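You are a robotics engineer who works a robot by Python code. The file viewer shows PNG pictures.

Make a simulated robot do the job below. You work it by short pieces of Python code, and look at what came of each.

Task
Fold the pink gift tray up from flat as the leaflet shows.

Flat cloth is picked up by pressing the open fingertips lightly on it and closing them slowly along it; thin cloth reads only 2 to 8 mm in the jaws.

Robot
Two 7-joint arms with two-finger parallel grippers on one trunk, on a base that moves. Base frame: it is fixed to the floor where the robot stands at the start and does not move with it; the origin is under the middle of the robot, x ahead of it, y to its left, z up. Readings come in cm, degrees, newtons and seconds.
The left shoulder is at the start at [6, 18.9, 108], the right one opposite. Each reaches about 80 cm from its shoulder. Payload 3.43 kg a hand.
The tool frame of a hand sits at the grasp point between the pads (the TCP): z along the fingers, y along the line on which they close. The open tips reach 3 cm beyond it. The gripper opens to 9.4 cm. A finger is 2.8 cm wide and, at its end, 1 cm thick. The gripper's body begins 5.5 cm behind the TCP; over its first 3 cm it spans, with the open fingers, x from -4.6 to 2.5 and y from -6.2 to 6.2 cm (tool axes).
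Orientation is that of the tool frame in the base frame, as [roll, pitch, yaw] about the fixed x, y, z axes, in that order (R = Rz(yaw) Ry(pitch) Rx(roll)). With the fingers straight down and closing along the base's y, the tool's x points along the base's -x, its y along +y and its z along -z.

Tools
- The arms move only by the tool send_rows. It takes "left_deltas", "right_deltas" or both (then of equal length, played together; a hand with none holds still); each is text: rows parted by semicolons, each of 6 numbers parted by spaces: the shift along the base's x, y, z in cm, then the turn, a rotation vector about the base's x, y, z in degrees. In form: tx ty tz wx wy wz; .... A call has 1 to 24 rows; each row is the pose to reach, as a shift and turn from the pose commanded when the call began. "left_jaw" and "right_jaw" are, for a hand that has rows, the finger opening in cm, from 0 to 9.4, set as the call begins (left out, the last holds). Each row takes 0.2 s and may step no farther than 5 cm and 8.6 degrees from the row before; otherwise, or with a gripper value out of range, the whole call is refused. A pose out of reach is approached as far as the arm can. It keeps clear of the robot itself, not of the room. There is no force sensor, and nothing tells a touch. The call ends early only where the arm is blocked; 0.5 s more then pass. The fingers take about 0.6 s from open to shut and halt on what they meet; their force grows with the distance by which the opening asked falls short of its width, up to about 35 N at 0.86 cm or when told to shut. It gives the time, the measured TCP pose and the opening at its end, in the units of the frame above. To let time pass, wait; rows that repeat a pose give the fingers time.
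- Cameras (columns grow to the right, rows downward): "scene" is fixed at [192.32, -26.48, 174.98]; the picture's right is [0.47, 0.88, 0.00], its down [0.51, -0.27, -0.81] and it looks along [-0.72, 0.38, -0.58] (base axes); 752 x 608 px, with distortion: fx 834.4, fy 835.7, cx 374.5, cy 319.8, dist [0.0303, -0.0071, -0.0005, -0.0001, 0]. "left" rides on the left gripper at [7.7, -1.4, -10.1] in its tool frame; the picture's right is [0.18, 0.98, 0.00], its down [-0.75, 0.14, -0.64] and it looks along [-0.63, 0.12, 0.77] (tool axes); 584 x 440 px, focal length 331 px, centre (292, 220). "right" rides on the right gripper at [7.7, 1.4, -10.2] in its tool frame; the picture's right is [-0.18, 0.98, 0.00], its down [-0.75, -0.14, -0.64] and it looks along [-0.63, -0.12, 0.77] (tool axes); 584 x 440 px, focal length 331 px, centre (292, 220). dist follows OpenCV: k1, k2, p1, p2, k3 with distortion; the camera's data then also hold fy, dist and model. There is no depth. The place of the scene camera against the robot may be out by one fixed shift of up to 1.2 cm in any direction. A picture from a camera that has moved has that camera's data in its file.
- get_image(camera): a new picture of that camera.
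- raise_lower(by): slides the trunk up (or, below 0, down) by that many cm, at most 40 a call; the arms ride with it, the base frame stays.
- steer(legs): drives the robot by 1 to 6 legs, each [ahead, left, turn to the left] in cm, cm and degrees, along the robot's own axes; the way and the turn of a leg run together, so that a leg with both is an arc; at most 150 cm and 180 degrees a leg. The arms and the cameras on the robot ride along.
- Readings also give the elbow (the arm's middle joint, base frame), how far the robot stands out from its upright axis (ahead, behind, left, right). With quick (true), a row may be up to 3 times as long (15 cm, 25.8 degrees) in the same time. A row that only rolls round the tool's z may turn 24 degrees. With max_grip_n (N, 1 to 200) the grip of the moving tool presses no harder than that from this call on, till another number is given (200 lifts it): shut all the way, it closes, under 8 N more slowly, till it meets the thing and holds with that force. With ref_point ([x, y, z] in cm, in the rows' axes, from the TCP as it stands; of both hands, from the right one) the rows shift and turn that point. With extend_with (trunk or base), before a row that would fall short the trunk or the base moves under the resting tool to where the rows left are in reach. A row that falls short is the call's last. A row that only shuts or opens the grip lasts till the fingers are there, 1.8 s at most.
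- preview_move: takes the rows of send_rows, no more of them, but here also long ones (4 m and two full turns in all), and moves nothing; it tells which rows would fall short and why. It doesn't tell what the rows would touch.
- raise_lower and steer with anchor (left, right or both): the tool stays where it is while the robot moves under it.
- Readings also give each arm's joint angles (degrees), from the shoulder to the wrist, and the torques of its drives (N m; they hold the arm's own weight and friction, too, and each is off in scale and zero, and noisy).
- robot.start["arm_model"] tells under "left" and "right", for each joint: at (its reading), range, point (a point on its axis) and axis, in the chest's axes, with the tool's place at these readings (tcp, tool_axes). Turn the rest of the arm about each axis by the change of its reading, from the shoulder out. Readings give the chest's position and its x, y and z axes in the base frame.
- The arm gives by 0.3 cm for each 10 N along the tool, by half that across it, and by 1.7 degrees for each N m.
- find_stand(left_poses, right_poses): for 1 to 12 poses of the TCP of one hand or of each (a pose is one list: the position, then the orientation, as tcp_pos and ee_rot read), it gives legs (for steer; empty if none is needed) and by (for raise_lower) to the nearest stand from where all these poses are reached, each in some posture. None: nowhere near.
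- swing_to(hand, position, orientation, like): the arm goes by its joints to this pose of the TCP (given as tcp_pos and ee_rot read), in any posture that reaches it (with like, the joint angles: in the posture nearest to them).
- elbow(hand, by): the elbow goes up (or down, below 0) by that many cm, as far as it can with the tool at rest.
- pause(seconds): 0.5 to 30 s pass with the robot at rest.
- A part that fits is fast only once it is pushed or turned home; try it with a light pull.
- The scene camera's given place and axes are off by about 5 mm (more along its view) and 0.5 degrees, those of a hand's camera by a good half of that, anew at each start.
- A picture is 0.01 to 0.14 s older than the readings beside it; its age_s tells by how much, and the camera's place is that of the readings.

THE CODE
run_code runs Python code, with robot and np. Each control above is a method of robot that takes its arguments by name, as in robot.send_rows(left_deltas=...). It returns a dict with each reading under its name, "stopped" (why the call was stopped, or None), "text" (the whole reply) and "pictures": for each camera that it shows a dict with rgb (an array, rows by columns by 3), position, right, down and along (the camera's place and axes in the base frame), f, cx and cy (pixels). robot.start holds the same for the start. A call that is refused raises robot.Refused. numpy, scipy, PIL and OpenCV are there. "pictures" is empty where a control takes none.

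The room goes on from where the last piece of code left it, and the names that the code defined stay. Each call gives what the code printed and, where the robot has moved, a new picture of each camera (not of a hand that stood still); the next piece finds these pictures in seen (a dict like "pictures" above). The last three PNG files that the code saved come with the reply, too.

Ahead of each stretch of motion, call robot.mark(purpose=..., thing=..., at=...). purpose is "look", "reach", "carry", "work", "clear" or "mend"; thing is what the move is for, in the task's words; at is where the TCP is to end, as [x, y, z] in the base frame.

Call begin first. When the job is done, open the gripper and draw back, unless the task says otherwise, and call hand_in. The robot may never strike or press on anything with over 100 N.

Request:
begin()

```text
The code runs in /workdir/runs/start0.
time: 0.0
left_tcp_pos: [36.54, 25.48, 104.95]
left_ee_rot: [180.0, -0.1, 179.9]
left_opening: 9.38
left_joint angles: [12.3, 0.1, 13.7, 111.7, 0.0, 54.5, -12.3]
left_joint torques: [-0.13, -7.44, -7.78, -4.73, 0.01, 0.0, -0.01]
left_elbow: [13.08, 20.33, 138.67]
right_tcp_pos: [33.83, -8.93, 106.02]
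right_ee_rot: [180.0, 0.0, 179.9]
right_opening: 9.4
right_joint angles: [-19.8, 0.5, 5.8, 118.6, 0.0, 55.0, 19.8]
right_joint torques: [-0.19, -6.51, -6.61, -5.0, 0.02, 0.02, -0.03]
right_elbow: [10.92, -17.08, 139.18]
trunk travel left (down, up): [-65.2, 33.8]
robot x, y, heading: [0.17, -0.07, -0.1]
stands out: [41.3, 23.0, 31.8, 27.2]
chest position: [0.11, 0.01, 107.91]
chest axes: [[1.0, 0.0, -0.0008], [0.0, 1.0, -0.0004], [0.0008, 0.0004, 1.0]]
at 0 s; pictures: scene, right, left
```

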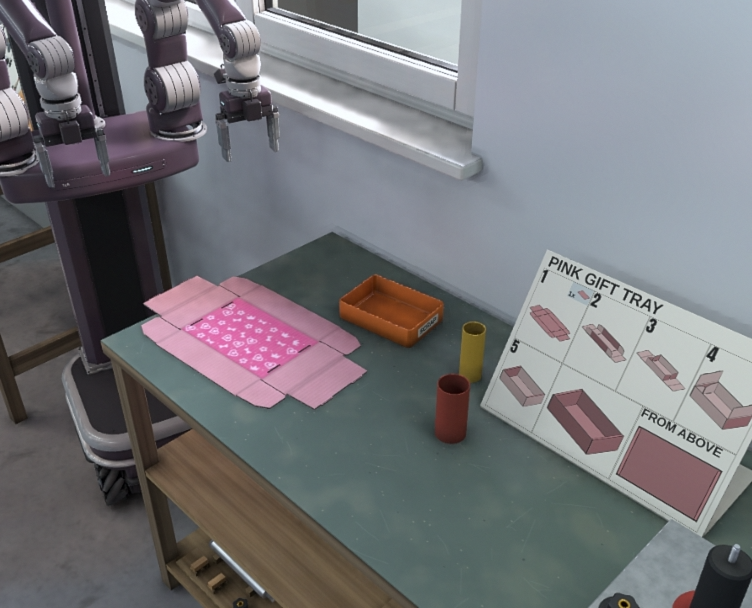

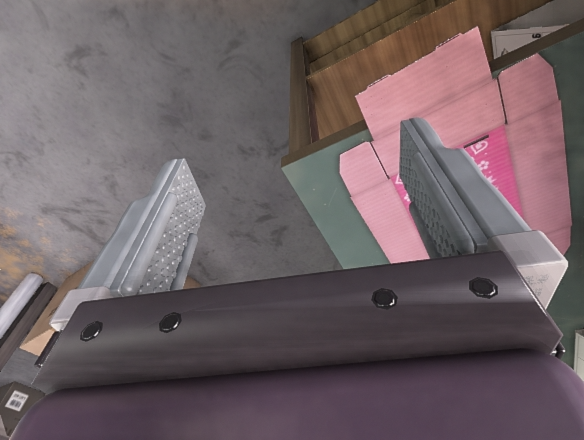

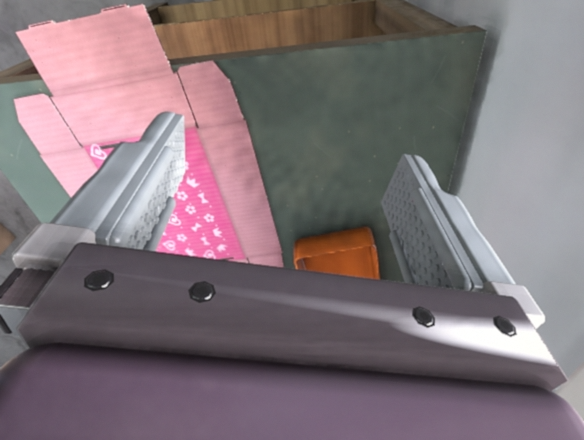

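```python
import cv2, numpy as np
from PIL import Image
S=robot.start
print(S.keys())
for k,p in S['pictures'].items():
    print(k,{a:(b if a!='rgb' else b.shape) for a,b in p.items()})
print(S['arm_model'])
print(S['text'])
im=S['pictures']['scene']['rgb']
def crop(im,x0,y0,x1,y1,s,name):
    c=cv2.resize(np.ascontiguousarray(im[y0:y1,x0:x1]),None,fx=s,fy=s,interpolation=cv2.INTER_CUBIC)
    Image.fromarray(c).save(name)
crop(im,470,240,752,550,4,'leaf.png')
crop(im,120,255,390,425,5,'blank.png')
```

```text
dict_keys(['stopped', 'text', 'time', 'left_tcp_pos', 'left_ee_rot', 'left_opening', 'left_joint angles', 'left_joint torques', 'left_elbow', 'right_tcp_pos', 'right_ee_rot', 'right_opening', 'right_joint angles', 'right_joint torques', 'right_elbow', 'trunk travel left (down, up)', 'robot x, y, heading', 'stands out', 'chest position', 'chest axes', 'pictures', 'arm_model'])
scene {'position': array([192.32, -26.48, 174.98]), 'right': array([0.4713, 0.882 , 0.    ]), 'down': array([ 0.5131, -0.2742, -0.8133]), 'along': array([-0.7173,  0.3833, -0.5818]), 'f': 834.4, 'cx': 374.5, 'cy': 319.8, 'fy': 835.7, 'dist': array([ 0.0303, -0.0071, -0.0005, -0.0001,  0.    ]), 'model': 'radial', 'age_s': 0.045, 'rgb': (608, 752, 3)}
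right {'position': array([ 26.05,  -7.4 , 116.3 ]), 'right': array([1.845e-01, 9.828e-01, 1.000e-04]), 'down': array([ 0.7525, -0.1414,  0.6431]), 'along': array([ 0.6321, -0.1186, -0.7658]), 'f': 330.6, 'cx': 292.0, 'cy': 220.0, 'age_s': 0.052, 'rgb': (440, 584, 3)}
left {'position': array([ 28.76,  24.1 , 115.28]), 'right': array([-1.839e-01,  9.829e-01,  5.000e-04]), 'down': array([0.7537, 0.1407, 0.642 ]), 'along': array([ 0.631 ,  0.1184, -0.7667]), 'f': 330.6, 'cx': 292.0, 'cy': 220.0, 'age_s': 0.043, 'rgb': (440, 584, 3)}
{'left': {'at': [12.26, 0.07, 13.68, 111.73, -0.01, 54.52, -12.26], 'range': [[-129.0, 129.0], [-18.0, 155.0], [-26.0, 95.0], [2.0, 147.0], [-164.0, 164.0], [-115.0, 55.0], [-172.0, 172.0]], 'point': [[5.92, 18.85, -9.95], [5.91, 18.84, 0.05], [5.92, 18.84, 15.93], [12.89, 20.35, 30.53], [21.74, 22.28, 28.34], [36.39, 25.46, 17.68], [36.39, 25.47, 10.68]], 'axis': [[-0.0008, -0.0004, 1.0], [-0.2124, 0.9772, 0.0002], [-0.2124, 0.9772, 0.0002], [-0.2124, 0.9772, 0.0002], [-0.7962, -0.1732, 0.5797], [-0.2124, 0.9772, 0.0003], [-0.0007, -0.0004, 1.0]], 'slides': [False, False, False, False, False, False, False], 'tcp': [36.4, 25.47, -2.82], 'tool_axes': [[-1.0, 0.0, -0.0007], [0.0, 1.0, 0.0004], [0.0007, 0.0004, -1.0]]}, 'right': {'at': [-19.76, 0.52, 5.85, 118.62, 0.0, 55.0, 19.77], 'range': [[-129.0, 129.0], [-18.0, 155.0], [-26.0, 95.0], [2.0, 147.0], [-164.0, 164.0], [-115.0, 55.0], [-172.0, 172.0]], 'point': [[5.92, -18.92, -9.96], [5.91, -18.92, 0.04], [6.04, -18.88, 15.91], [10.92, -17.12, 31.31], [19.47, -14.05, 29.2], [33.66, -8.95, 18.66], [33.67, -8.95, 11.66]], 'axis': [[0.0008, 0.0004, -1.0], [-0.3381, 0.9411, 0.0001], [-0.3381, 0.9411, 0.0001], [-0.3381, 0.9411, 0.0001], [0.7714, 0.2772, -0.5727], [-0.3382, 0.9411, 0.0], [0.0009, 0.0004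, -1.0]], 'slides': [False, False, False, False, False, False, False], 'tcp': [33.68, -8.95, -1.84], 'tool_axes': [[-1.0, 0.0, -0.0009], [0.0, 1.0, 0.0004], [0.0009, 0.0004, -1.0]]}}
time: 0.0
left_tcp_pos: [36.54, 25.48, 104.95]
left_ee_rot: [180.0, -0.1, 179.9]
left_opening: 9.38
left_joint angles: [12.3, 0.1, 13.7, 111.7, 0.0, 54.5, -12.3]
left_joint torques: [-0.13, -7.44, -7.78, -4.73, 0.01, 0.0, -0.01]
left_elbow: [13.08, 20.33, 138.67]
right_tcp_pos: [33.83, -8.93, 106.02]
right_ee_rot: [180.0, 0.0, 179.9]
right_opening: 9.4
right_joint angles: [-19.8, 0.5, 5.8, 118.6, 0.0, 55.0, 19.8]
right_joint torques: [-0.19, -6.51, -6.61, -5.0, 0.02, 0.02, -0.03]
right_elbow: [10.92, -17.08, 139.18]
trunk travel left (down, up): [-65.2, 33.8]
robot x, y, heading: [0.17, -0.07, -0.1]
stands out: [41.3, 23.0, 31.8, 27.2]
chest position: [0.11, 0.01, 107.91]
chest axes: [[1.0, 0.0, -0.0008], [0.0, 1.0, -0.0004], [0.0008, 0.0004, 1.0]]
at 0 s; pictures: leaf.png, blank.png
```

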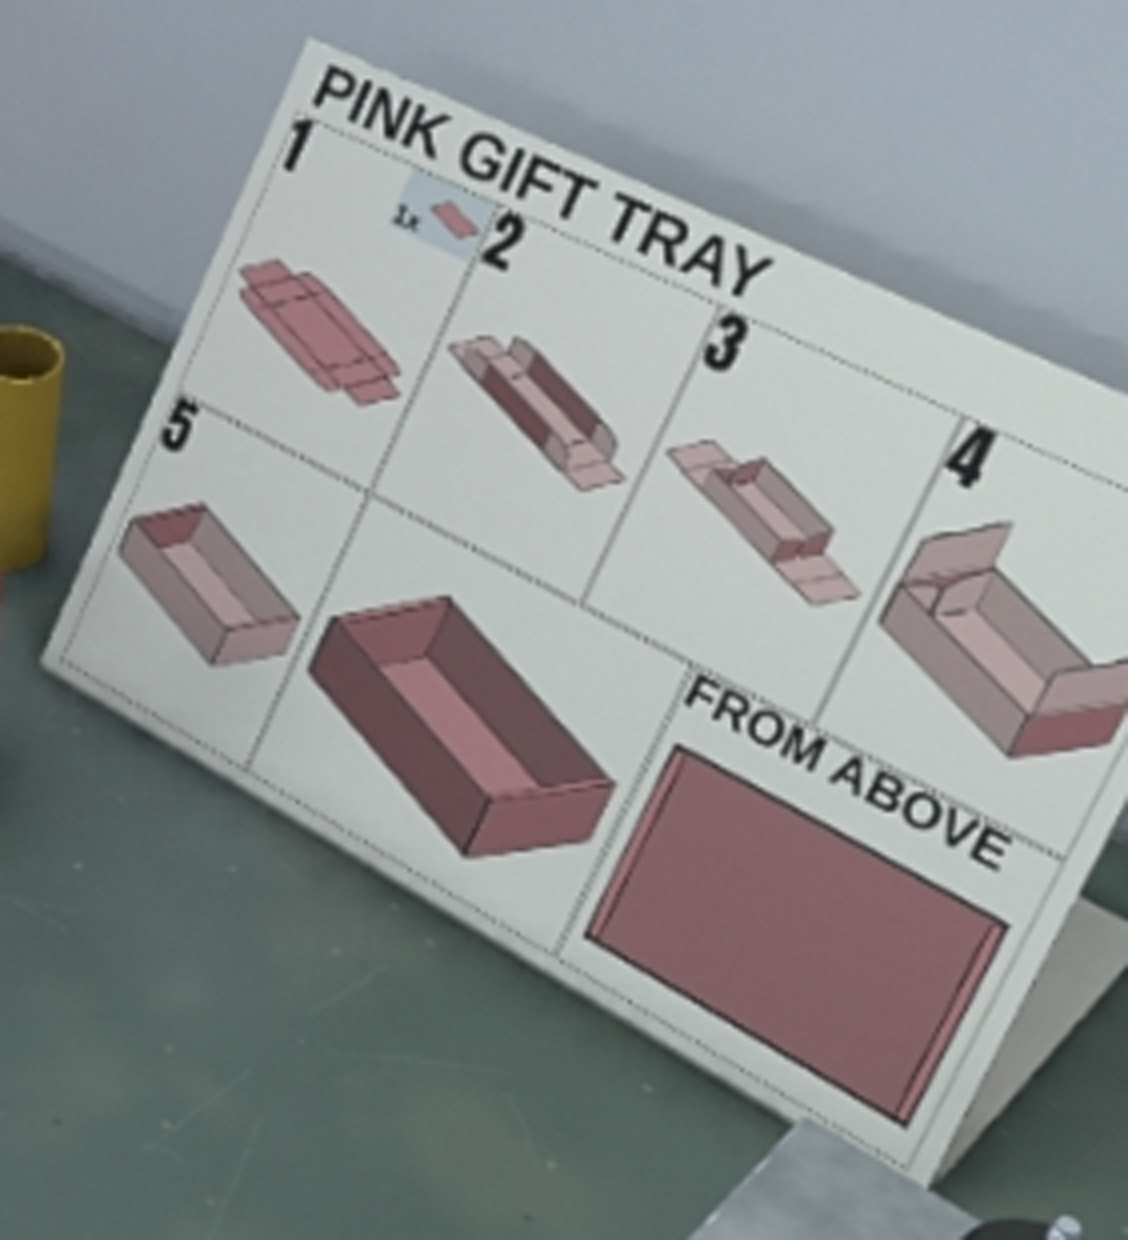

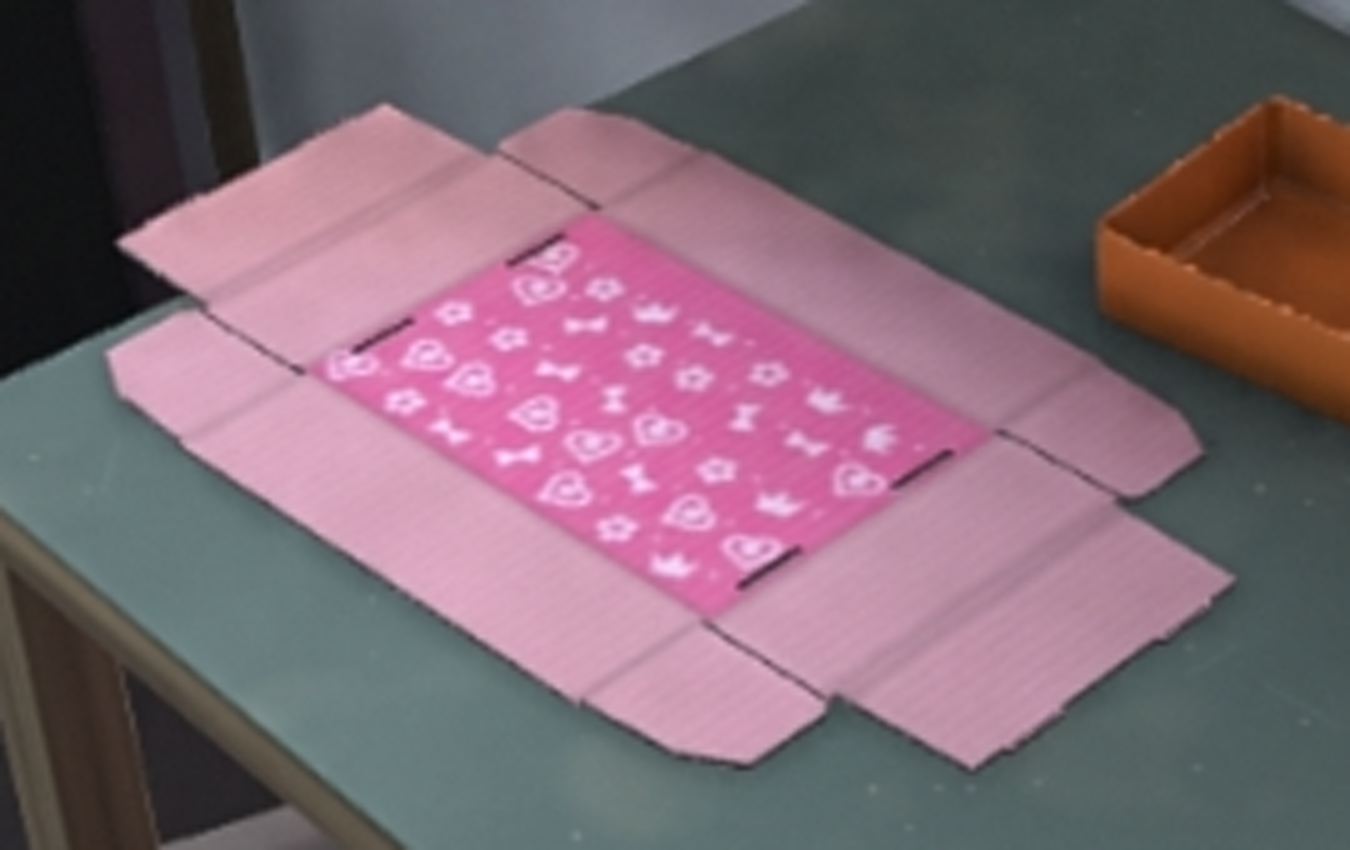

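```python
P0=S['pictures']
im=P0['scene']['rgb']
src=np.float32([[470+308/4,240+38/4],[470+42/4,240+662/4],[470+930/4,240+1185/4],[470+1128/4,240+395/4]])
# estimate: use a generic homography with panel corners
src=np.float32([[470+297/4,240+115/4],[470+62/4,240+660/4],[470+908/4,240+1165/4],[470+965/4,240+416/4]])
dst=np.float32([[20,100],[20,900],[1500,900],[1130,100]])
H=cv2.getPerspectiveTransform(src,dst)
Image.fromarray(cv2.warpPerspective(im,H,(1550,950),flags=cv2.INTER_LANCZOS4)).save('leaf.png')
crop(P0['left']['rgb'],0,0,320,290,4,'l.png')
crop(P0['right']['rgb'],264,0,584,290,4,'r.png')
```

```text
at 0 s; pictures: leaf.png, l.png, r.png
```

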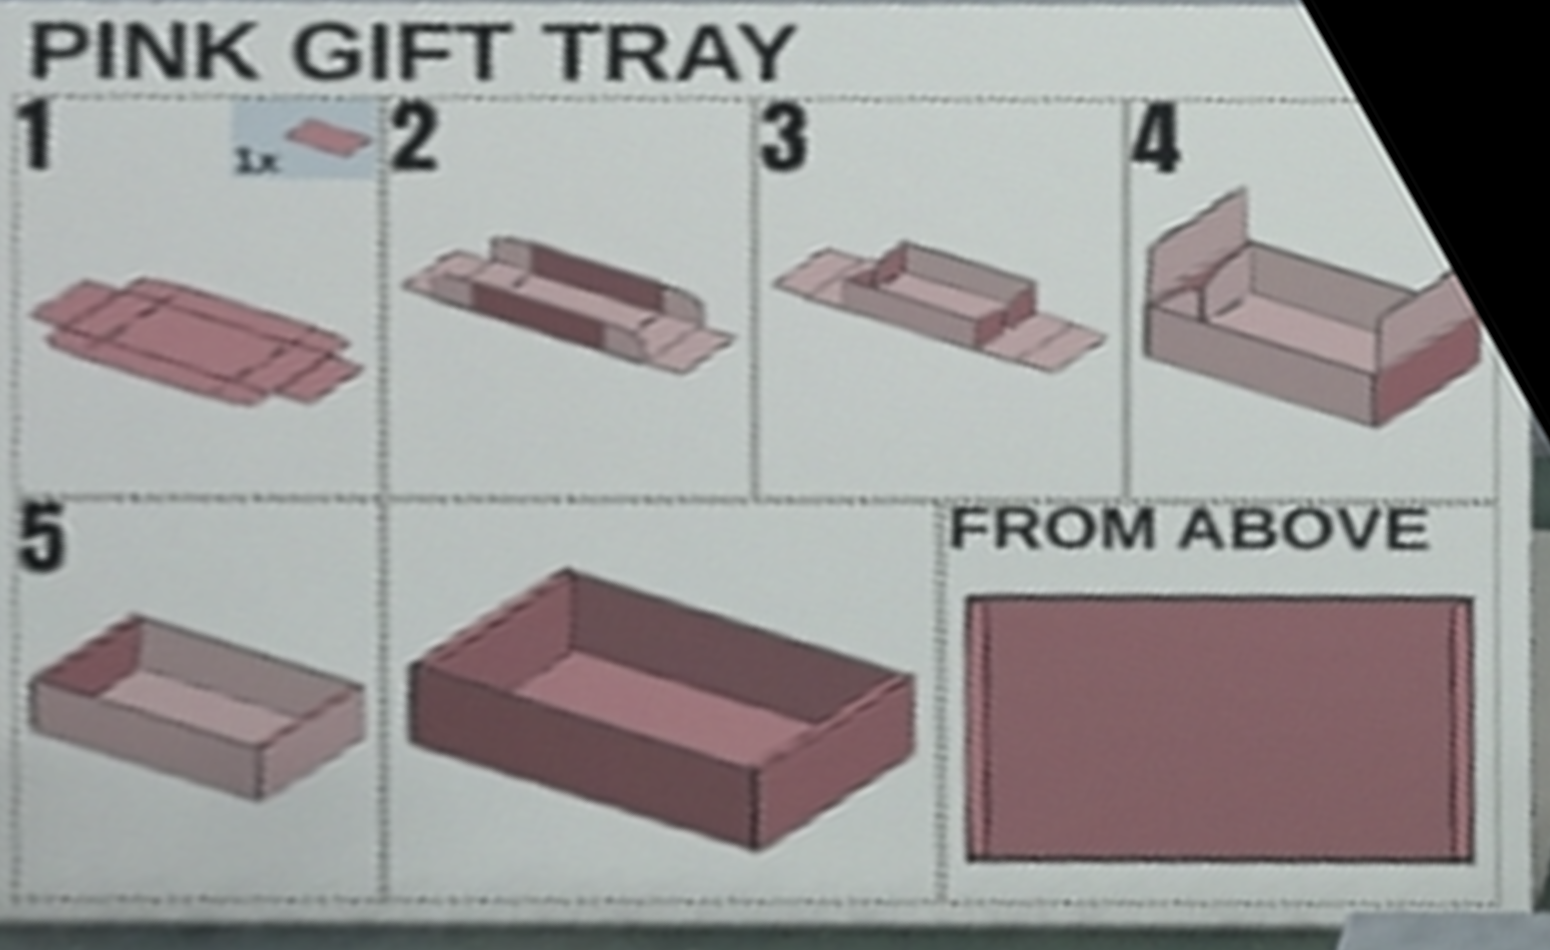

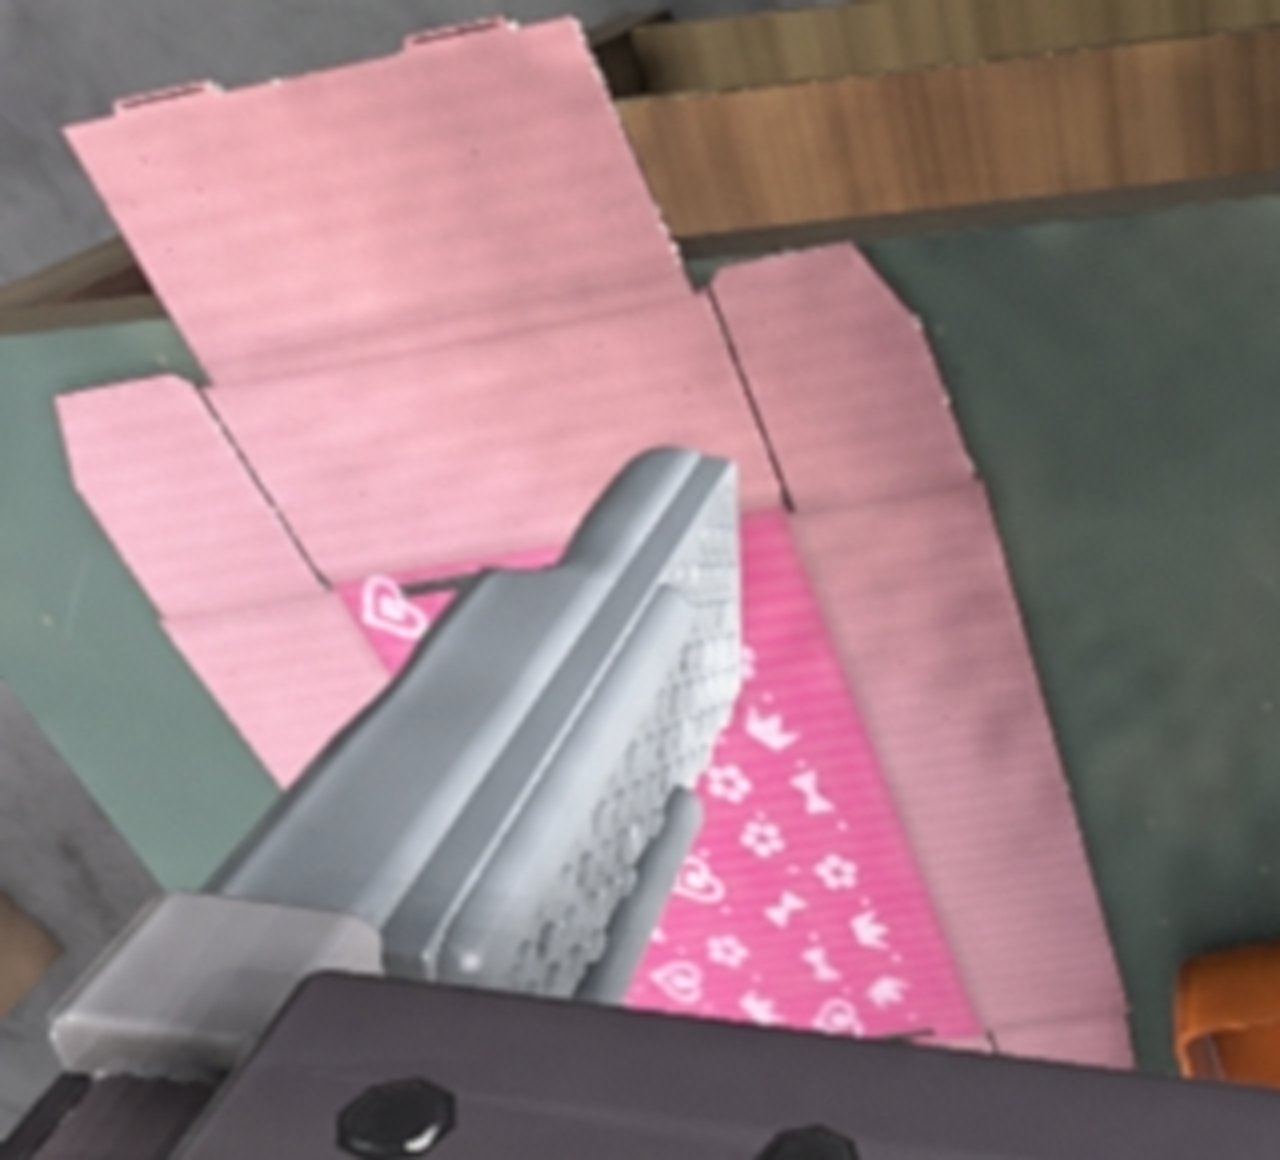

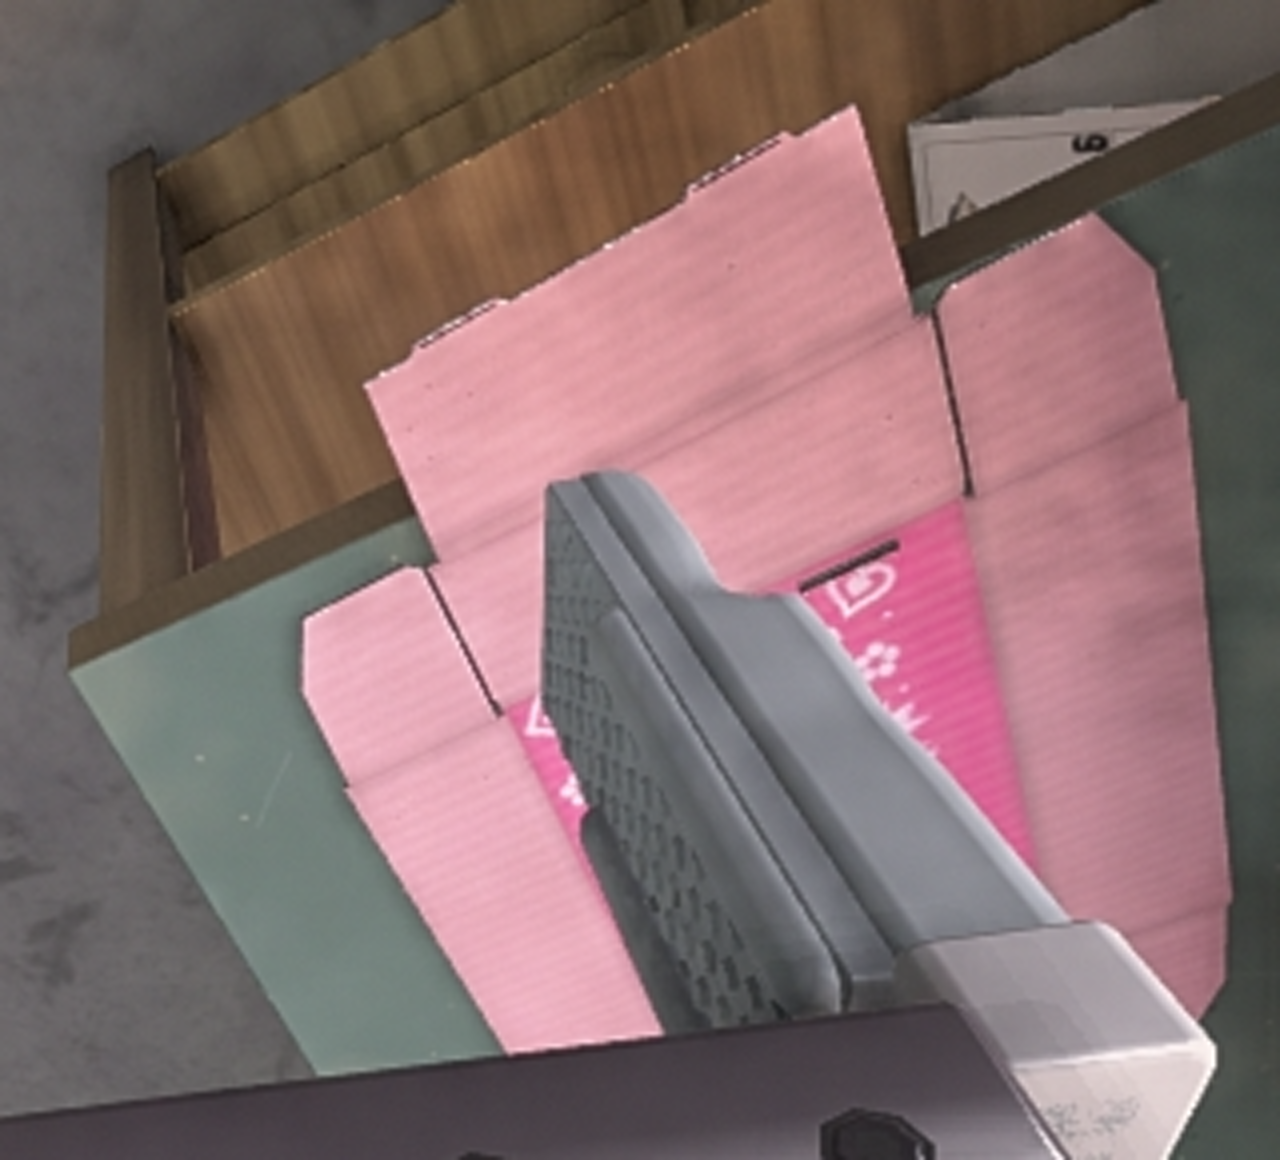

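```python
from scipy.spatial.transform import Rotation as Rot
from scipy.optimize import least_squares
np.set_printoptions(precision=2,suppress=True,linewidth=150)
def ray(p,u,v):
    if 'dist' in p:
        K=np.array([[p['f'],0,p['cx']],[0,p['fy'],p['cy']],[0,0,1.]])
        x,y=cv2.undistortPoints(np.array([[[u,v]]],float),K,np.array(p['dist']))[0,0]
    else:
        x=(u-p['cx'])/p['f'];y=(v-p['cy'])/p['f']
    d=np.array(p['along'])+x*np.array(p['right'])+y*np.array(p['down'])
    return np.array(p['position'],float),d/np.linalg.norm(d)
def proj(p,X):
    X=np.atleast_2d(np.array(X,float))-p['position']
    c=np.stack([X@p['right'],X@p['down'],X@p['along']],1)
    if 'dist' in p:
        K=np.array([[p['f'],0,p['cx']],[0,p['fy'],p['cy']],[0,0,1.]])
        return cv2.projectPoints(c,np.zeros(3),np.zeros(3),K,np.array(p['dist']))[0][:,0]
    return np.stack([p['cx']+p['f']*c[:,0]/c[:,2],p['cy']+p['f']*c[:,1]/c[:,2]],1)
def tri(rs):
    A=np.zeros((3,3));b=np.zeros(3)
    for o,d in rs:
        M=np.eye(3)-np.outer(d,d);A+=M;b+=M@o
    X=np.linalg.solve(A,b)
    return X,[round(float(np.linalg.norm(np.cross(X-o,d))),2) for o,d in rs]
def onz(p,u,v,z):
    o,d=ray(p,u,v);return o+d*(z-o[2])/d[2]
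def uc(u,v,x0,y0,s): return x0+(u+.5)/s-.5,y0+(v+.5)/s-.5
pts={'A':((117,243),(63,130),(364,385)),'B':((387,102),(577,17),(854,103)),'C':((303,373),(329,588),(500,715)),'D':((598,208),(791,512),(969,495)),
'E':((180,441),(162,625),(346,790)),'F':((710,152),(982,480),(1186,402)),'G':((998,431),(990,1035),None),'H':((1100,365),(1130,1015),(1231,900)),
'earR':((105,352),(55,398),(303,618)),'earL':((572,108),(850,242),(1092,212))}
for k,(s,l,r) in pts.items():
    rs=ray(P0['scene'],*uc(*s,120,255,5)); rl=ray(P0['left'],*uc(*l,0,0,4))
    if r:
        rr=ray(P0['right'],*uc(*r,264,0,4))
        print(k,tri([rl,rr]),tri([rs,rl,rr]))
    else: print(k,tri([rs,rl]))
```

```text
A (array([41.04, -2.65, 76.71]), [0.12, 0.12]) (array([41.42, -2.18, 76.02]), [1.17, 0.86, 0.4])
B (array([36.11, 10.53, 76.45]), [0.12, 0.12]) (array([36.39, 11.2 , 75.89]), [1.16, 0.87, 0.38])
C (array([53.49,  1.29, 76.78]), [0.13, 0.13]) (array([54.15,  1.8 , 75.98]), [1.19, 0.94, 0.32])
D (array([48.13, 15.83, 76.62]), [0.03, 0.03]) (array([48.71, 16.53, 75.81]), [1.04, 0.89, 0.19])
E (array([55.78, -4.28, 76.85]), [0.07, 0.07]) (array([56.39, -3.84, 76.15]), [1.2, 0.87, 0.39])
F (array([46.1 , 21.53, 76.66]), [0.13, 0.13]) (array([46.75, 22.4 , 75.64]), [1.04, 0.98, 0.09])
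G (array([71.39, 24.94, 75.94]), [0.81, 0.81])
H (array([67.88, 29.77, 76.7 ]), [0.03, 0.03]) (array([69.08, 30.67, 75.71]), [0.7, 0.74, 0.16])
earR (array([48.44, -5.17, 76.81]), [0.07, 0.07]) (array([48.95, -4.75, 76.08]), [1.18, 0.86, 0.38])
earL (array([40.05, 17.36, 76.56]), [0.11, 0.11]) (array([40.51, 18.2 , 75.67]), [1.22, 1.03, 0.24])
at 0 s; pictures: none, as the robot has not moved
```

```python
import copy
# joint fit: blank model + scene camera correction (hand cameras with tight priors)
def adj(p,x):
    q=dict(p);R=Rot.from_rotvec(np.radians(x[3:6])).as_matrix()
    q['position']=np.array(p['position'])+x[:3]
    for k in('right','down','along'):q[k]=R@np.array(p[k])
    return q
def model(m):
    cx,cy,z,a,L,W,H,E,F,WF,EL=m
    d={'A':(-F,-WF),'B':(-F,WF),'C':(-L,-W),'D':(-L,W),'E':(-L,-H),'F':(-L,H),'G':(L,W),'H':(L,H),'I':(L,-W),'J':(L,-H),'K':(F,-WF),'M':(F,WF),
       'earR':(-E,-EL),'earL':(-E,EL),'earR2':(E,-EL),'earL2':(E,EL)}
    c,s=np.cos(np.radians(a)),np.sin(np.radians(a))
    return {k:np.array([cx+c*u-s*v,cy+s*u+c*v,z]) for k,(u,v) in d.items()}
pts.update({'I':((705,622),None,None),'J':((582,701),None,None),'K':((973,767),None,None),'M':((1235,577),None,None),'earR2':((750,764),None,None),'earL2':((1205,452),None,None)})
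def res(x):
    M=model(x[:11]);cs=adj(P0['scene'],x[11:17]);cl=adj(P0['left'],x[17:23]);cr=adj(P0['right'],x[23:29])
    r=[]
    for k,(s,l,rr) in pts.items():
        r+=list((proj(cs,M[k])[0]-uc(*s,120,255,5))/0.5)
        if l:r+=list((proj(cl,M[k])[0]-uc(*l,0,0,4))/0.7)
        if rr:r+=list((proj(cr,M[k])[0]-uc(*rr,264,0,4))/0.7)
    r+=list(x[11:14]/1.0)+list(x[14:17]/0.5)+list(x[17:20]/.2)+list(x[20:23]/.3)+list(x[23:26]/.2)+list(x[26:29]/.3)
    return np.array(r)
x0=np.r_[61.5,12.5,76.7,20,11.7,7.75,13.8,18,25,7,12,np.zeros(18)]
f=least_squares(res,x0);print(f.x[:11],f.x[11:17],f.x[17:23],f.x[23:29],np.sqrt(np.mean(f.fun**2)))
print(np.sqrt(np.diag(np.linalg.inv(f.jac.T@f.jac)))[:11])
CS=f.x[11:17].copy(); BM=f.x[:11].copy()
def scene(p): return adj(p,CS)
def topview(p,z,x0,x1,y0,y1,s,name,grid=5):
    xs=np.arange(x1,x0,-1/s);ys=np.arange(y1,y0,-1/s)
    Y,X=np.meshgrid(ys,xs)
    uv=proj(p,np.stack([X.ravel(),Y.ravel(),np.full(X.size,z)],1)).reshape(*X.shape,2).astype(np.float32)
    o=cv2.remap(p['rgb'],uv[...,0],uv[...,1],cv2.INTER_CUBIC)
    for g in range(int(np.ceil(x0/grid))*grid,int(x1),grid):
        r=int((x1-g)*s);o[r,::4]=255;cv2.putText(o,str(g),(2,r-2),0,.4,(255,255,0))
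    for g in range(int(np.ceil(y0/grid))*grid,int(y1),grid):
        c=int((y1-g)*s);o[::4,c]=255;cv2.putText(o,str(g),(c+2,12),0,.4,(255,255,0))
    Image.fromarray(o).save(name)
topview(scene(P0['scene']),BM[2],15,130,-30,70,9,'top.png',10)
crop(P0['scene']['rgb'],0,0,330,520,3,'rob.png')
```

```text
[62.06 12.93 76.36 20.88 11.81  7.82 13.87 18.93 25.07  7.1  12.15] [-0.54 -0.96  0.49  0.02  0.02  0.27] [ 0.13  0.04 -0.08  0.07  0.12  0.3 ] [-0.1   0.    0.06 -0.02  0.09  0.02] 0.6278992488913985
[0.25 0.2  0.29 0.19 0.07 0.05 0.08 0.11 0.14 0.05 0.07]
Traceback (most recent call last):
  File "code4", line 40, in <module>
    topview(scene(P0['scene']),BM[2],15,130,-30,70,9,'top.png',10)
    ~~~~~~~^^^^^^^^^^^^^^^^^^^^^^^^^^^^^^^^^^^^^^^^^^^^^^^^^^^^^^^
  File "code4", line 38, in topview
    c=int((y1-g)*s);o[::4,c]=255;cv2.putText(o,str(g),(c+2,12),0,.4,(255,255,0))
                    ~^^^^^^^
IndexError: index 900 is out of bounds for axis 1 with size 900
at 0 s; pictures: none, as the robot has not moved
```

```python
def topview(p,z,x0,x1,y0,y1,s,name,grid=5,T=None):
    xs=np.arange(x1,x0,-1/s);ys=np.arange(y1,y0,-1/s)
    Y,X=np.meshgrid(ys,xs)
    Q=np.stack([X.ravel(),Y.ravel(),np.full(X.size,z)],1)
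    if T is not None: Q=T(Q)
    uv=proj(p,Q).reshape(*X.shape,2).astype(np.float32)
    o=cv2.remap(p['rgb'],uv[...,0],uv[...,1],cv2.INTER_CUBIC)
    for g in range(int(np.ceil(x0/grid))*grid,int(x1),grid):
        r=min(int(round((x1-g)*s)),o.shape[0]-1);o[r,::4]=255;cv2.putText(o,str(g),(2,r-2),0,.4,(255,255,0))
    for g in range(int(np.ceil(y0/grid))*grid,int(y1),grid):
        c=min(int(round((y1-g)*s)),o.shape[1]-1);o[::4,c]=255;cv2.putText(o,str(g),(c+2,12),0,.4,(255,255,0))
    if name: Image.fromarray(o).save(name)
    return o
topview(scene(P0['scene']),BM[2],15,130,-30,70,10,'top.png',10)
crop(P0['scene']['rgb'],0,0,330,520,3,'rob.png')
cs=scene(P0['scene'])
for n,uv in {'corner':(102,340),'cornerL':(333,233),'edge':(420,608)}.items(): print(n,onz(cs,*uv,76.1))
print(onz(P0['right'],*uc(70,672,264,0,4),76.2),onz(P0['left'],486,30,76.2))
```

```text
corner [ 49.77 -13.25  76.1 ]
cornerL [32.63 45.44 76.1 ]
edge [132.1   11.21  76.1 ]
[ 49.47 -13.34  76.2 ] [31.86 45.24 76.2 ]
at 0 s; pictures: top.png, rob.png
```

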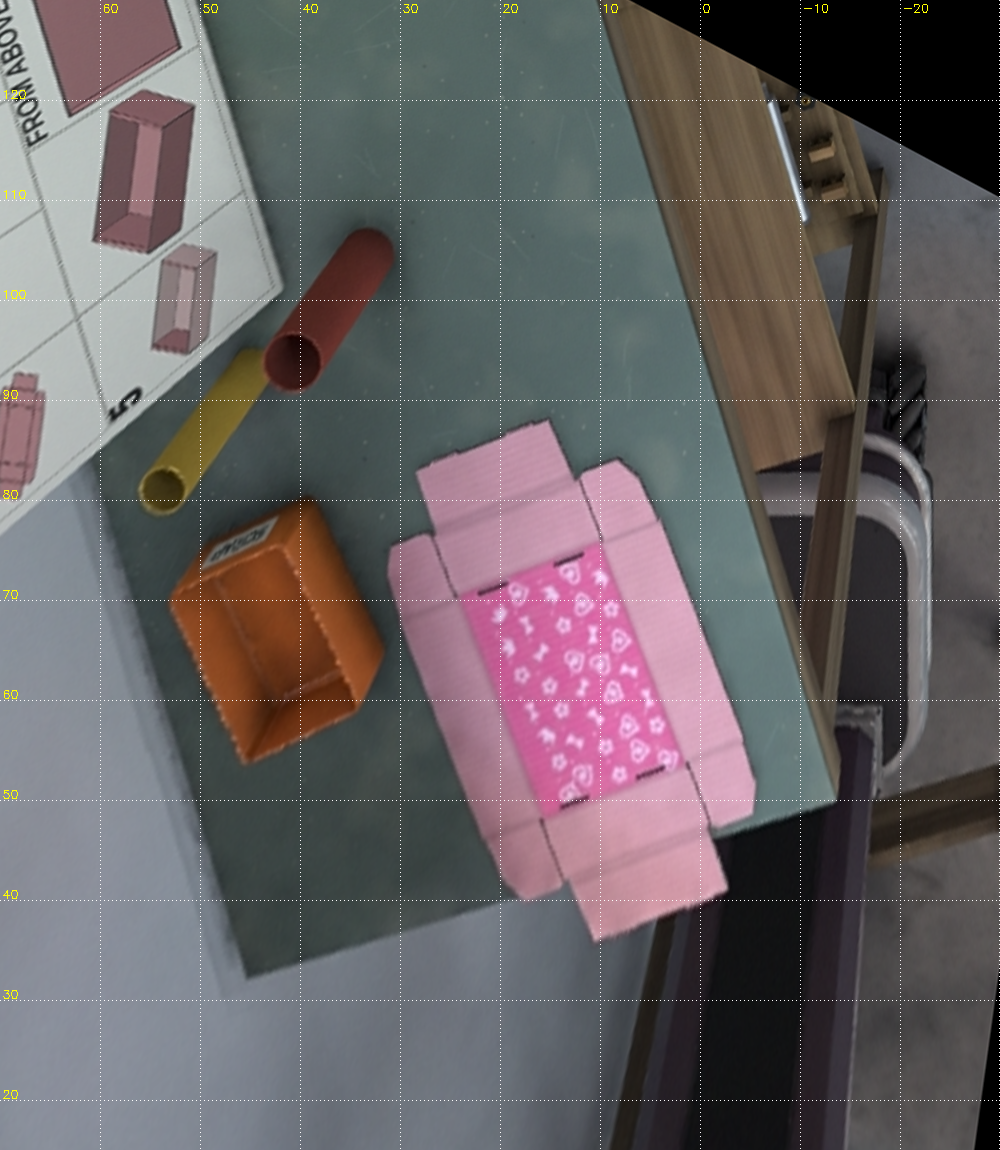

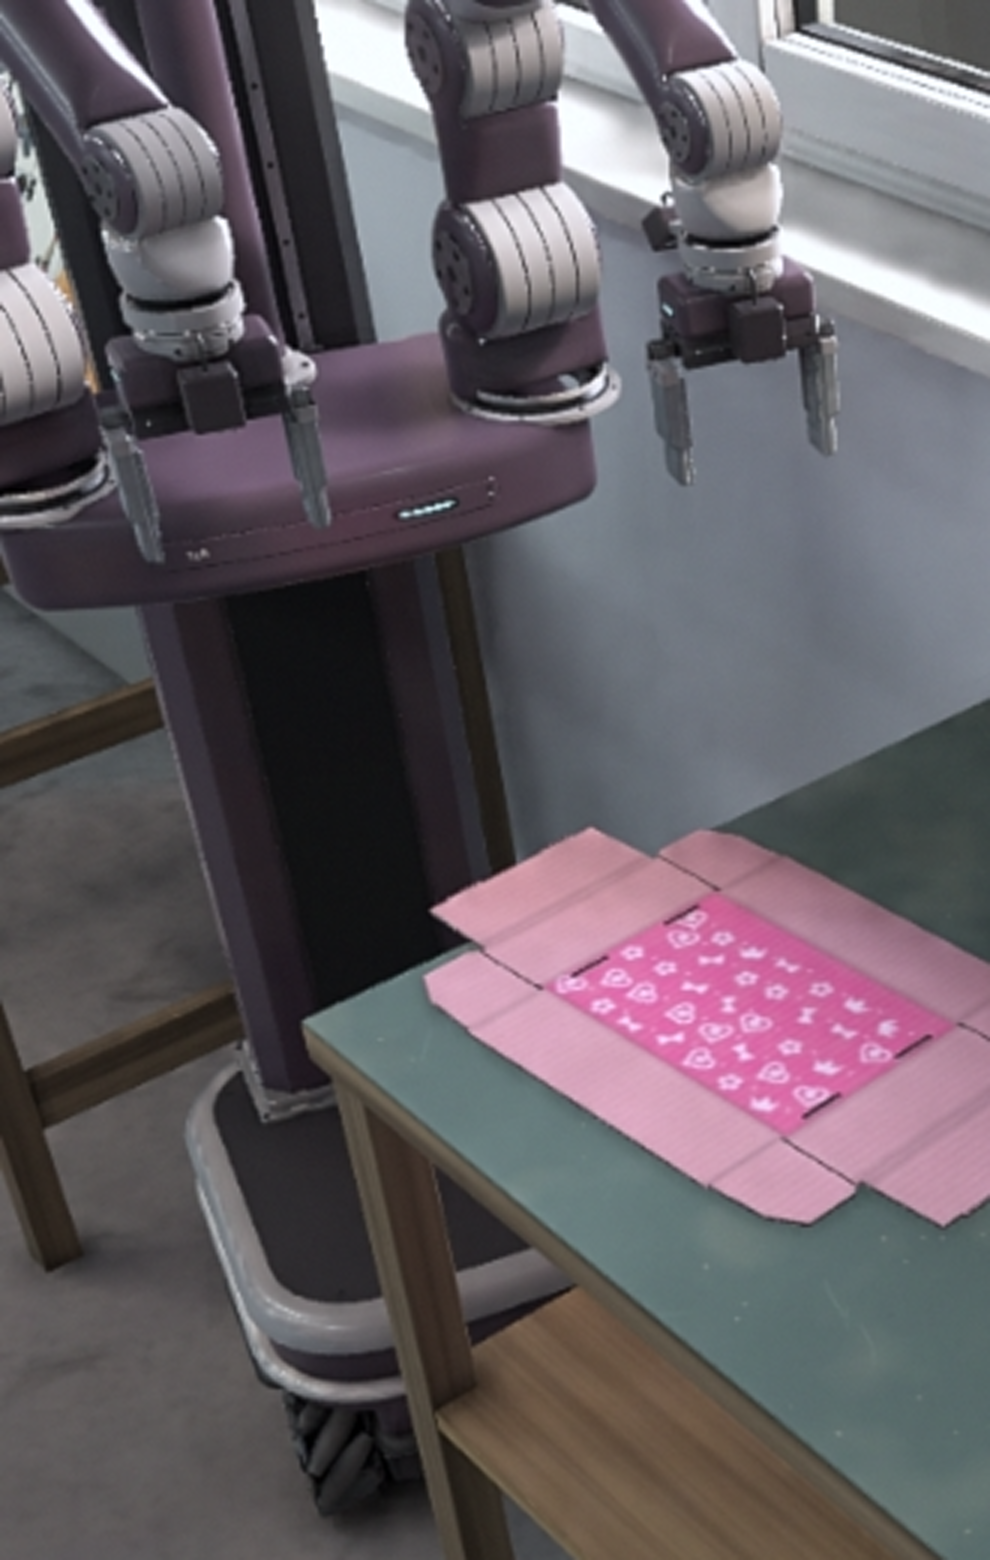

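```python
cs=scene(P0['scene'])
def drawpts(p,segs,name,box=None,s=2,col=(255,255,0)):
    im=p['rgb']
    if box is None: box=(0,0,im.shape[1],im.shape[0])
    x0,y0,x1,y1=box
    o=cv2.resize(np.ascontiguousarray(im[y0:y1,x0:x1]),None,fx=s,fy=s,interpolation=cv2.INTER_CUBIC)
    for sg in segs:
        sg=np.atleast_2d(sg)
        if ((sg-p['position'])@p['along']).min()<1: continue
        uv=(proj(p,sg)-[x0,y0]+.5)*s-.5
        if len(uv)==1: cv2.circle(o,tuple(np.int32(uv[0])),3,col,1)
        else: cv2.polylines(o,[np.int32(np.round(uv*8))],False,col,1,cv2.LINE_AA,3)
    if name: Image.fromarray(o).save(name)
    return o
segs=[]
for z in (10,):
    segs.append([[23,-20,z],[23,20,z],[-23,20,z],[-23,-20,z],[23,-20,z]])
drawpts(cs,segs,'rob.png',(0,200,330,560),3)
print('wheel',onz(cs,112,503,0),'leg behind',onz(cs,17,421,0))
for z in (15,18,21,24): print(z,onz(cs,*uc(300,1345,0,0,3),z),onz(cs,*uc(570,1255,0,0,3),z),onz(cs,*uc(195,1130,0,0,3),z))
ta=np.radians(16.45);tu=np.array([np.cos(ta),np.sin(ta),0]);tv=np.array([-np.sin(ta),np.cos(ta),0]);T0=np.array([49.6,-13.3,0])
def onplane(p,u,v,X0,n):
    o,d=ray(p,u,v);return o+d*((X0-o)@n)/(d@n)
for wv in (62,64):
    X=onplane(cs,481,158,T0+wv*tv,tv);print('sill at wall',X,(X-T0)@tu)
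    Y=onz(cs,463,168,X[2]);print('sill front',(Y-T0)@tu,(Y-T0)@tv)
for n,uv in {'orange near':(339,317),'orange front':(408,347),'red':(451,441),'yellow':(471,382)}.items():
    X=onz(cs,*uv,76.1);print(n,X,(X-T0)@tu,(X-T0)@tv)
crop(P0['scene']['rgb'],200,70,300,175,10,'fing.png')
```

```text
wheel [ 17.63 -17.29   0.  ] leg behind [-29.37 -34.98   0.  ]
15 [ 11.26 -16.39  15.  ] [11.06  8.8  15.  ] [-24.45 -18.62  15.  ]
18 [ 14.64 -16.6   18.  ] [14.44  8.12 18.  ] [-20.4  -18.79  18.  ]
21 [ 18.01 -16.81  21.  ] [17.82  7.45 21.  ] [-16.36 -18.95  21.  ]
24 [ 21.39 -17.01  24.  ] [21.19  6.77 24.  ] [-12.32 -19.12  24.  ]
sill at wall [ 72.64  58.15 108.9 ] 42.33275254575492
sill front 42.79499210897626 56.3145303987899
sill at wall [ 70.59  59.63 107.76] 40.778216734636835
sill front 41.24843826695385 58.216353509007725
orange near [64.55 31.55 76.1 ] 27.03881707600871 38.78136494103209
orange front [79.99 39.08 76.1 ] 43.98060412696148 41.626249998548325
red [106.24  32.51  76.1 ] 67.29086987602707 27.897313711847673
yellow [94.71 44.12 76.1 ] 59.522264347471086 42.293489213953976
at 0 s; pictures: rob.png, fing.png
```

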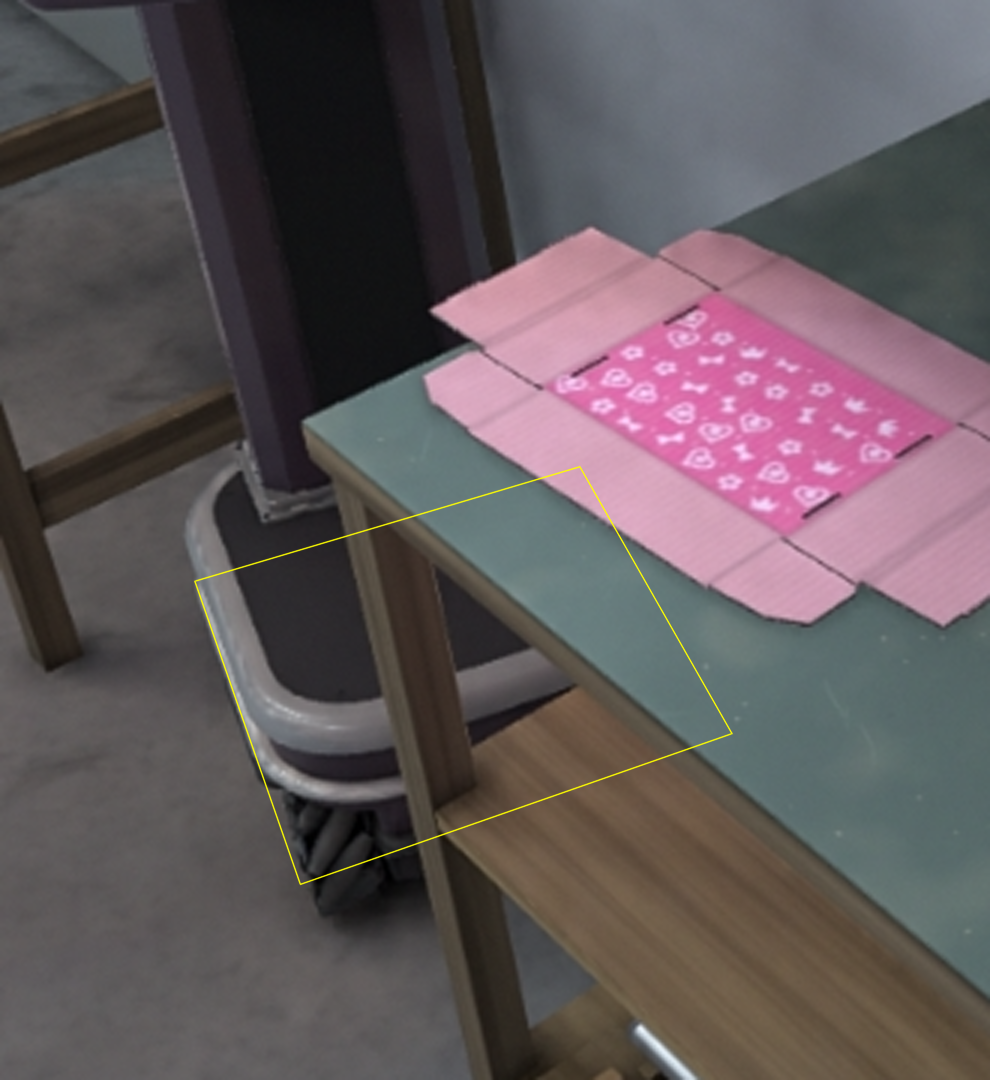

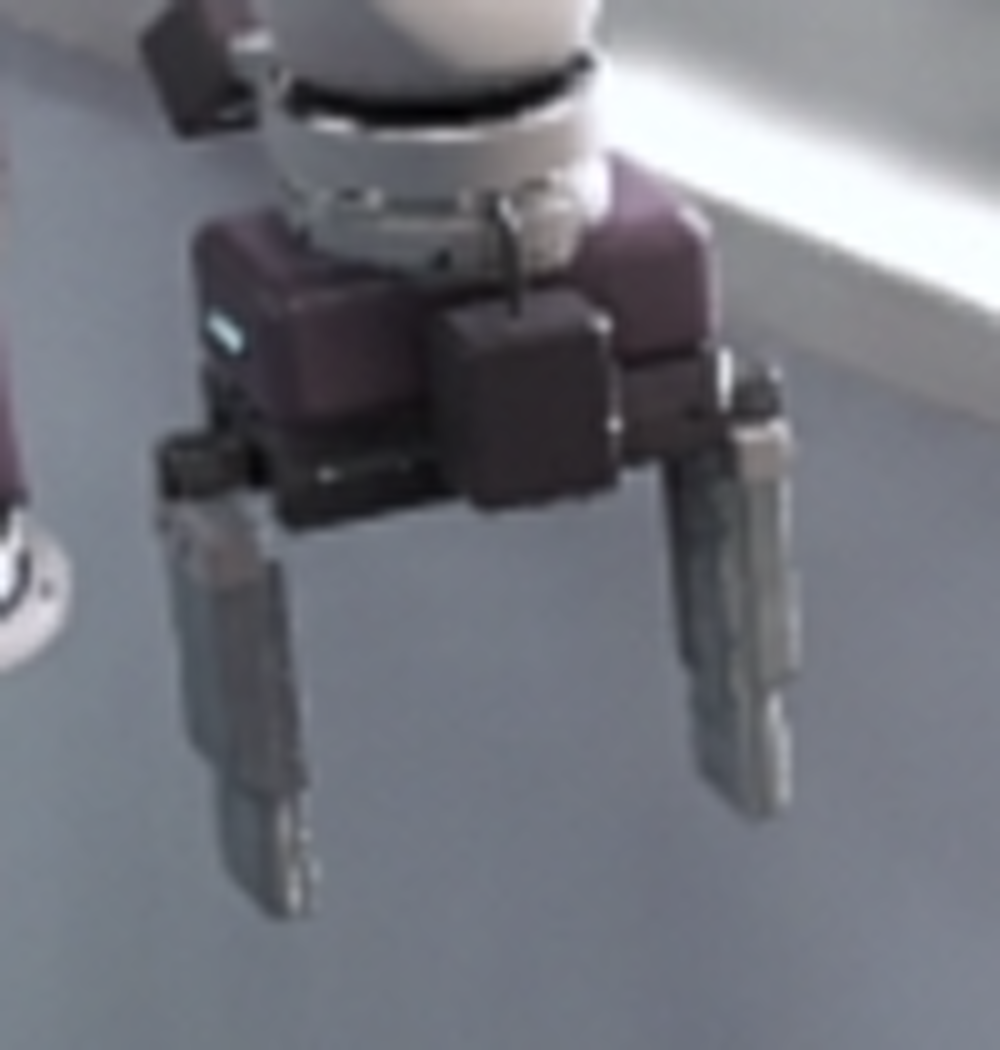

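```python
AM=S['arm_model']
def fk(h,q,allp=False):
    m=AM[h];R=np.eye(3);t=np.zeros(3);P=[]
    for i in range(7):
        p=np.array(m['point'][i]);a=np.array(m['axis'][i]);a=a/np.linalg.norm(a)
        P.append(R@p+t)
        Ri=Rot.from_rotvec(a*np.radians(q[i]-m['at'][i])).as_matrix()
        t=R@(p-Ri@p)+t;R=R@Ri
    X=R@np.array(m['tcp'])+t;Rt=R@np.array(m['tool_axes']).T
    return (X,Rt,np.array(P)) if allp else (X,Rt)
def ik(h,X,Rt,q0=None):
    m=AM[h];lo,hi=np.array(m['range']).T
    q0=np.array(m['at'] if q0 is None else q0,float);q0=np.clip(q0,lo+.1,hi-.1)
    def r(q):
        x,R=fk(h,q);return np.r_[x-X,np.degrees(Rot.from_matrix(R@Rt.T).as_rotvec())*.3,(q-q0)*1e-3]
    f=least_squares(r,q0,bounds=(lo,hi),max_nfev=60)
    return f.x,np.linalg.norm(f.fun[:6])
def Rz(a):return Rot.from_euler('z',a,degrees=True).as_matrix()
def Rx(a):return Rot.from_euler('x',a,degrees=True).as_matrix()
def Ry(a):return Rot.from_euler('y',a,degrees=True).as_matrix()
DOWN=np.diag([-1.,1,-1])
# orientation in blank frame: yaw about w (0: camera to robot), then lean: lv>0 puts the wrist to +v, lu>0 puts the wrist to +u
def ori(yaw,lv=0,lu=0): return Rx(-lv)@Ry(lu)@Rz(yaw)@DOWN
def test(h,tip,Rb,Xc,Yc,zs):
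    X=np.array(tip,float)-3*Rb[:,2]+[Xc,Yc,76.2-zs]
    q,e=ik(h,X,Rb);return q,e
cases=[('left','hold',(0,2,0),ori(-90,20)),('right','edge',(-2,-15.3,0),ori(90,0)),('right','over',(-2,-6,3.5),ori(90,-25)),
('right','hold',(0,-2,0),ori(90,-15)),('left','edge',(-2,15.3,0),ori(-90,0)),('left','over',(-2,6,3.5),ori(-90,25)),
('right','nearear',(-16,-10,2),ori(90,-15)),('right','nearear2',(-11,-4,2),ori(90,-15)),('right','farear',(16,-10,2),ori(90,-15,-15)),('right','farear2',(14,-3,2),ori(90,-15,-10)),
('right','nearflap',(-23,-6,-2),ori(90,-50)),('right','nearflap2',(-14,-2,11),ori(90,-25)),('right','roll',(-12,0,2),ori(90,-15)),
('right','farflap',(22,-6,0),ori(90,-50,-20)),('right','faredge',(26,0,0),ori(0,0,0)),('right','farroll0',(15,0,11),ori(90,-15,-10)),('right','farroll',(12,0,2),ori(90,-15))]
for Xc in(48,):
  for zs in(108,116,122):
    print(Xc,zs)
    for h,n,t,R in cases:
        q,e=test(h,t,R,Xc,0,zs);print('  ',h,n,np.round(q),round(e,2))
```

```text
48 108
   left hold [ -12.   39.   42.   69.   38.   33. -111.] 0.0
   right edge [ -5.  45.  18.  95.  -0.  22. -85.] 0.0
   right over [  -4.   50.    3.  105. -126.  -31.   45.] 0.0
   right hold [ -14.   58.    1.   96. -145.  -26.   72.] 0.0
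   left edge [ -5.  41.  26.  90.   0.  23. -85.] 0.0
   left over [  -4.   27.   49.   73.   44.   37. -123.] 0.0
   right nearear [ -6.  37.  14. 132. -74. -16. -10.] 0.0
   right nearear2 [ -16.   46.    1.  125. -102.  -15.   29.] 0.0
   right farear [  -3.   69.   -3.   70. -153.  -31.   73.] 0.0
   right farear2 [-11.  66.   6.  60.  21.  37. -94.] 0.0
   right nearflap [ 15.  49.  39. 116. -83. -48. -33.] 0.0
   right nearflap2 [ -14.   28.    3.  134. -108.  -25.   35.] 0.0
   right roll [-23.  46.   1. 125. -98. -14.  32.] 0.0
   right farflap [   4.   99.   -9.   33. -115.  -55.   56.] 0.01
   right faredge [-16.  98. -12.  20.  -0.  55.  16.] 7.78
   right farroll0 [-14.  61.   0.  59.  16.  47. -85.] 0.0
   right farroll [-13.  74.  -1.  52.  18.  53. -88.] 0.0
48 116
   left hold [ -12.   70.    3.   89. -125.  -24.   50.] 0.0
   right edge [ -5.  58.  19.  88.  -0.  16. -85.] 0.0
   right over [  -4.   63.    4.   99. -115.  -28.   32.] 0.0
   right hold [ -14.   71.   -0.   90. -136.  -21.   63.] 0.0
   left edge [ -5.  54.  26.  83.   0.  17. -85.] 0.0
   left over [  -4.   38.   57.   59.   49.   34. -129.] 0.0
   right nearear [ -6.  42.  34. 112. -56. -18. -29.] 0.0
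   right nearear2 [-16.  55.  12. 113. -72. -15.  -2.] 0.0
   right farear [  -3.   82.   -4.   62. -149.  -27.   69.] 0.0
   right farear2 [ -11.   83.   -4.   59. -156.  -32.   83.] 0.0
   right nearflap [ 15.  67.  38. 102. -81. -49. -36.] 0.0
   right nearflap2 [-14.  39.  14. 126. -80. -25.   4.] 0.0
   right roll [-23.  55.  12. 112. -68. -15.   1.] 0.0
   right farflap [   3.  115.  -12.   20. -115.  -51.   57.] 1.68
   right faredge [-16. 106. -12.  20.  -0.  46.  16.] 8.95
   right farroll0 [-14.  69.   2.  56.  19.  40. -88.] 0.0
   right farroll [-13.  88.  -3.  42.  19.  51. -88.] 0.0
48 122
   left hold [ -12.   81.    2.   81. -121.  -23.   46.] 0.0
   right edge [ -5.  69.  18.  80.  -0.  13. -85.] 0.0
   right over [  -4.   73.    4.   91. -109.  -27.   26.] 0.0
   right hold [ -14.   82.   -1.   82. -133.  -20.   59.] 0.0
   left edge [ -5.  65.  25.  75.   0.  14. -85.] 0.0
   left over [  -4.   72.    6.   90. -110.  -27.   27.] 0.0
   right nearear [ -6.  51.  40. 100. -50. -20. -35.] 0.0
   right nearear2 [-16.  63.  18. 102. -63. -16. -11.] 0.0
   right farear [  -3.   93.   -6.   52. -150.  -28.   70.] 0.0
   right farear2 [ -11.   95.   -6.   48. -156.  -33.   83.] 0.0
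   right nearflap [ 15.  80.  34.  93. -81. -48. -35.] 0.0
   right nearflap2 [-14.  46.  23. 116. -68. -26.  -9.] 0.0
   right roll [-23.  63.  19. 101. -59. -16.  -8.] 0.0
   right farflap [   2.  120.  -12.   20. -110.  -44.   51.] 3.72
   right faredge [-16. 111. -12.  20.  -0.  39.  16.] 10.33
   right farroll0 [ -14.   82.   -5.   55. -160.  -37.   90.] 0.0
   right farroll [ -13.  110.  -12.   21. -163.  -59.   95.] 0.06
at 0 s; pictures: none, as the robot has not moved
```

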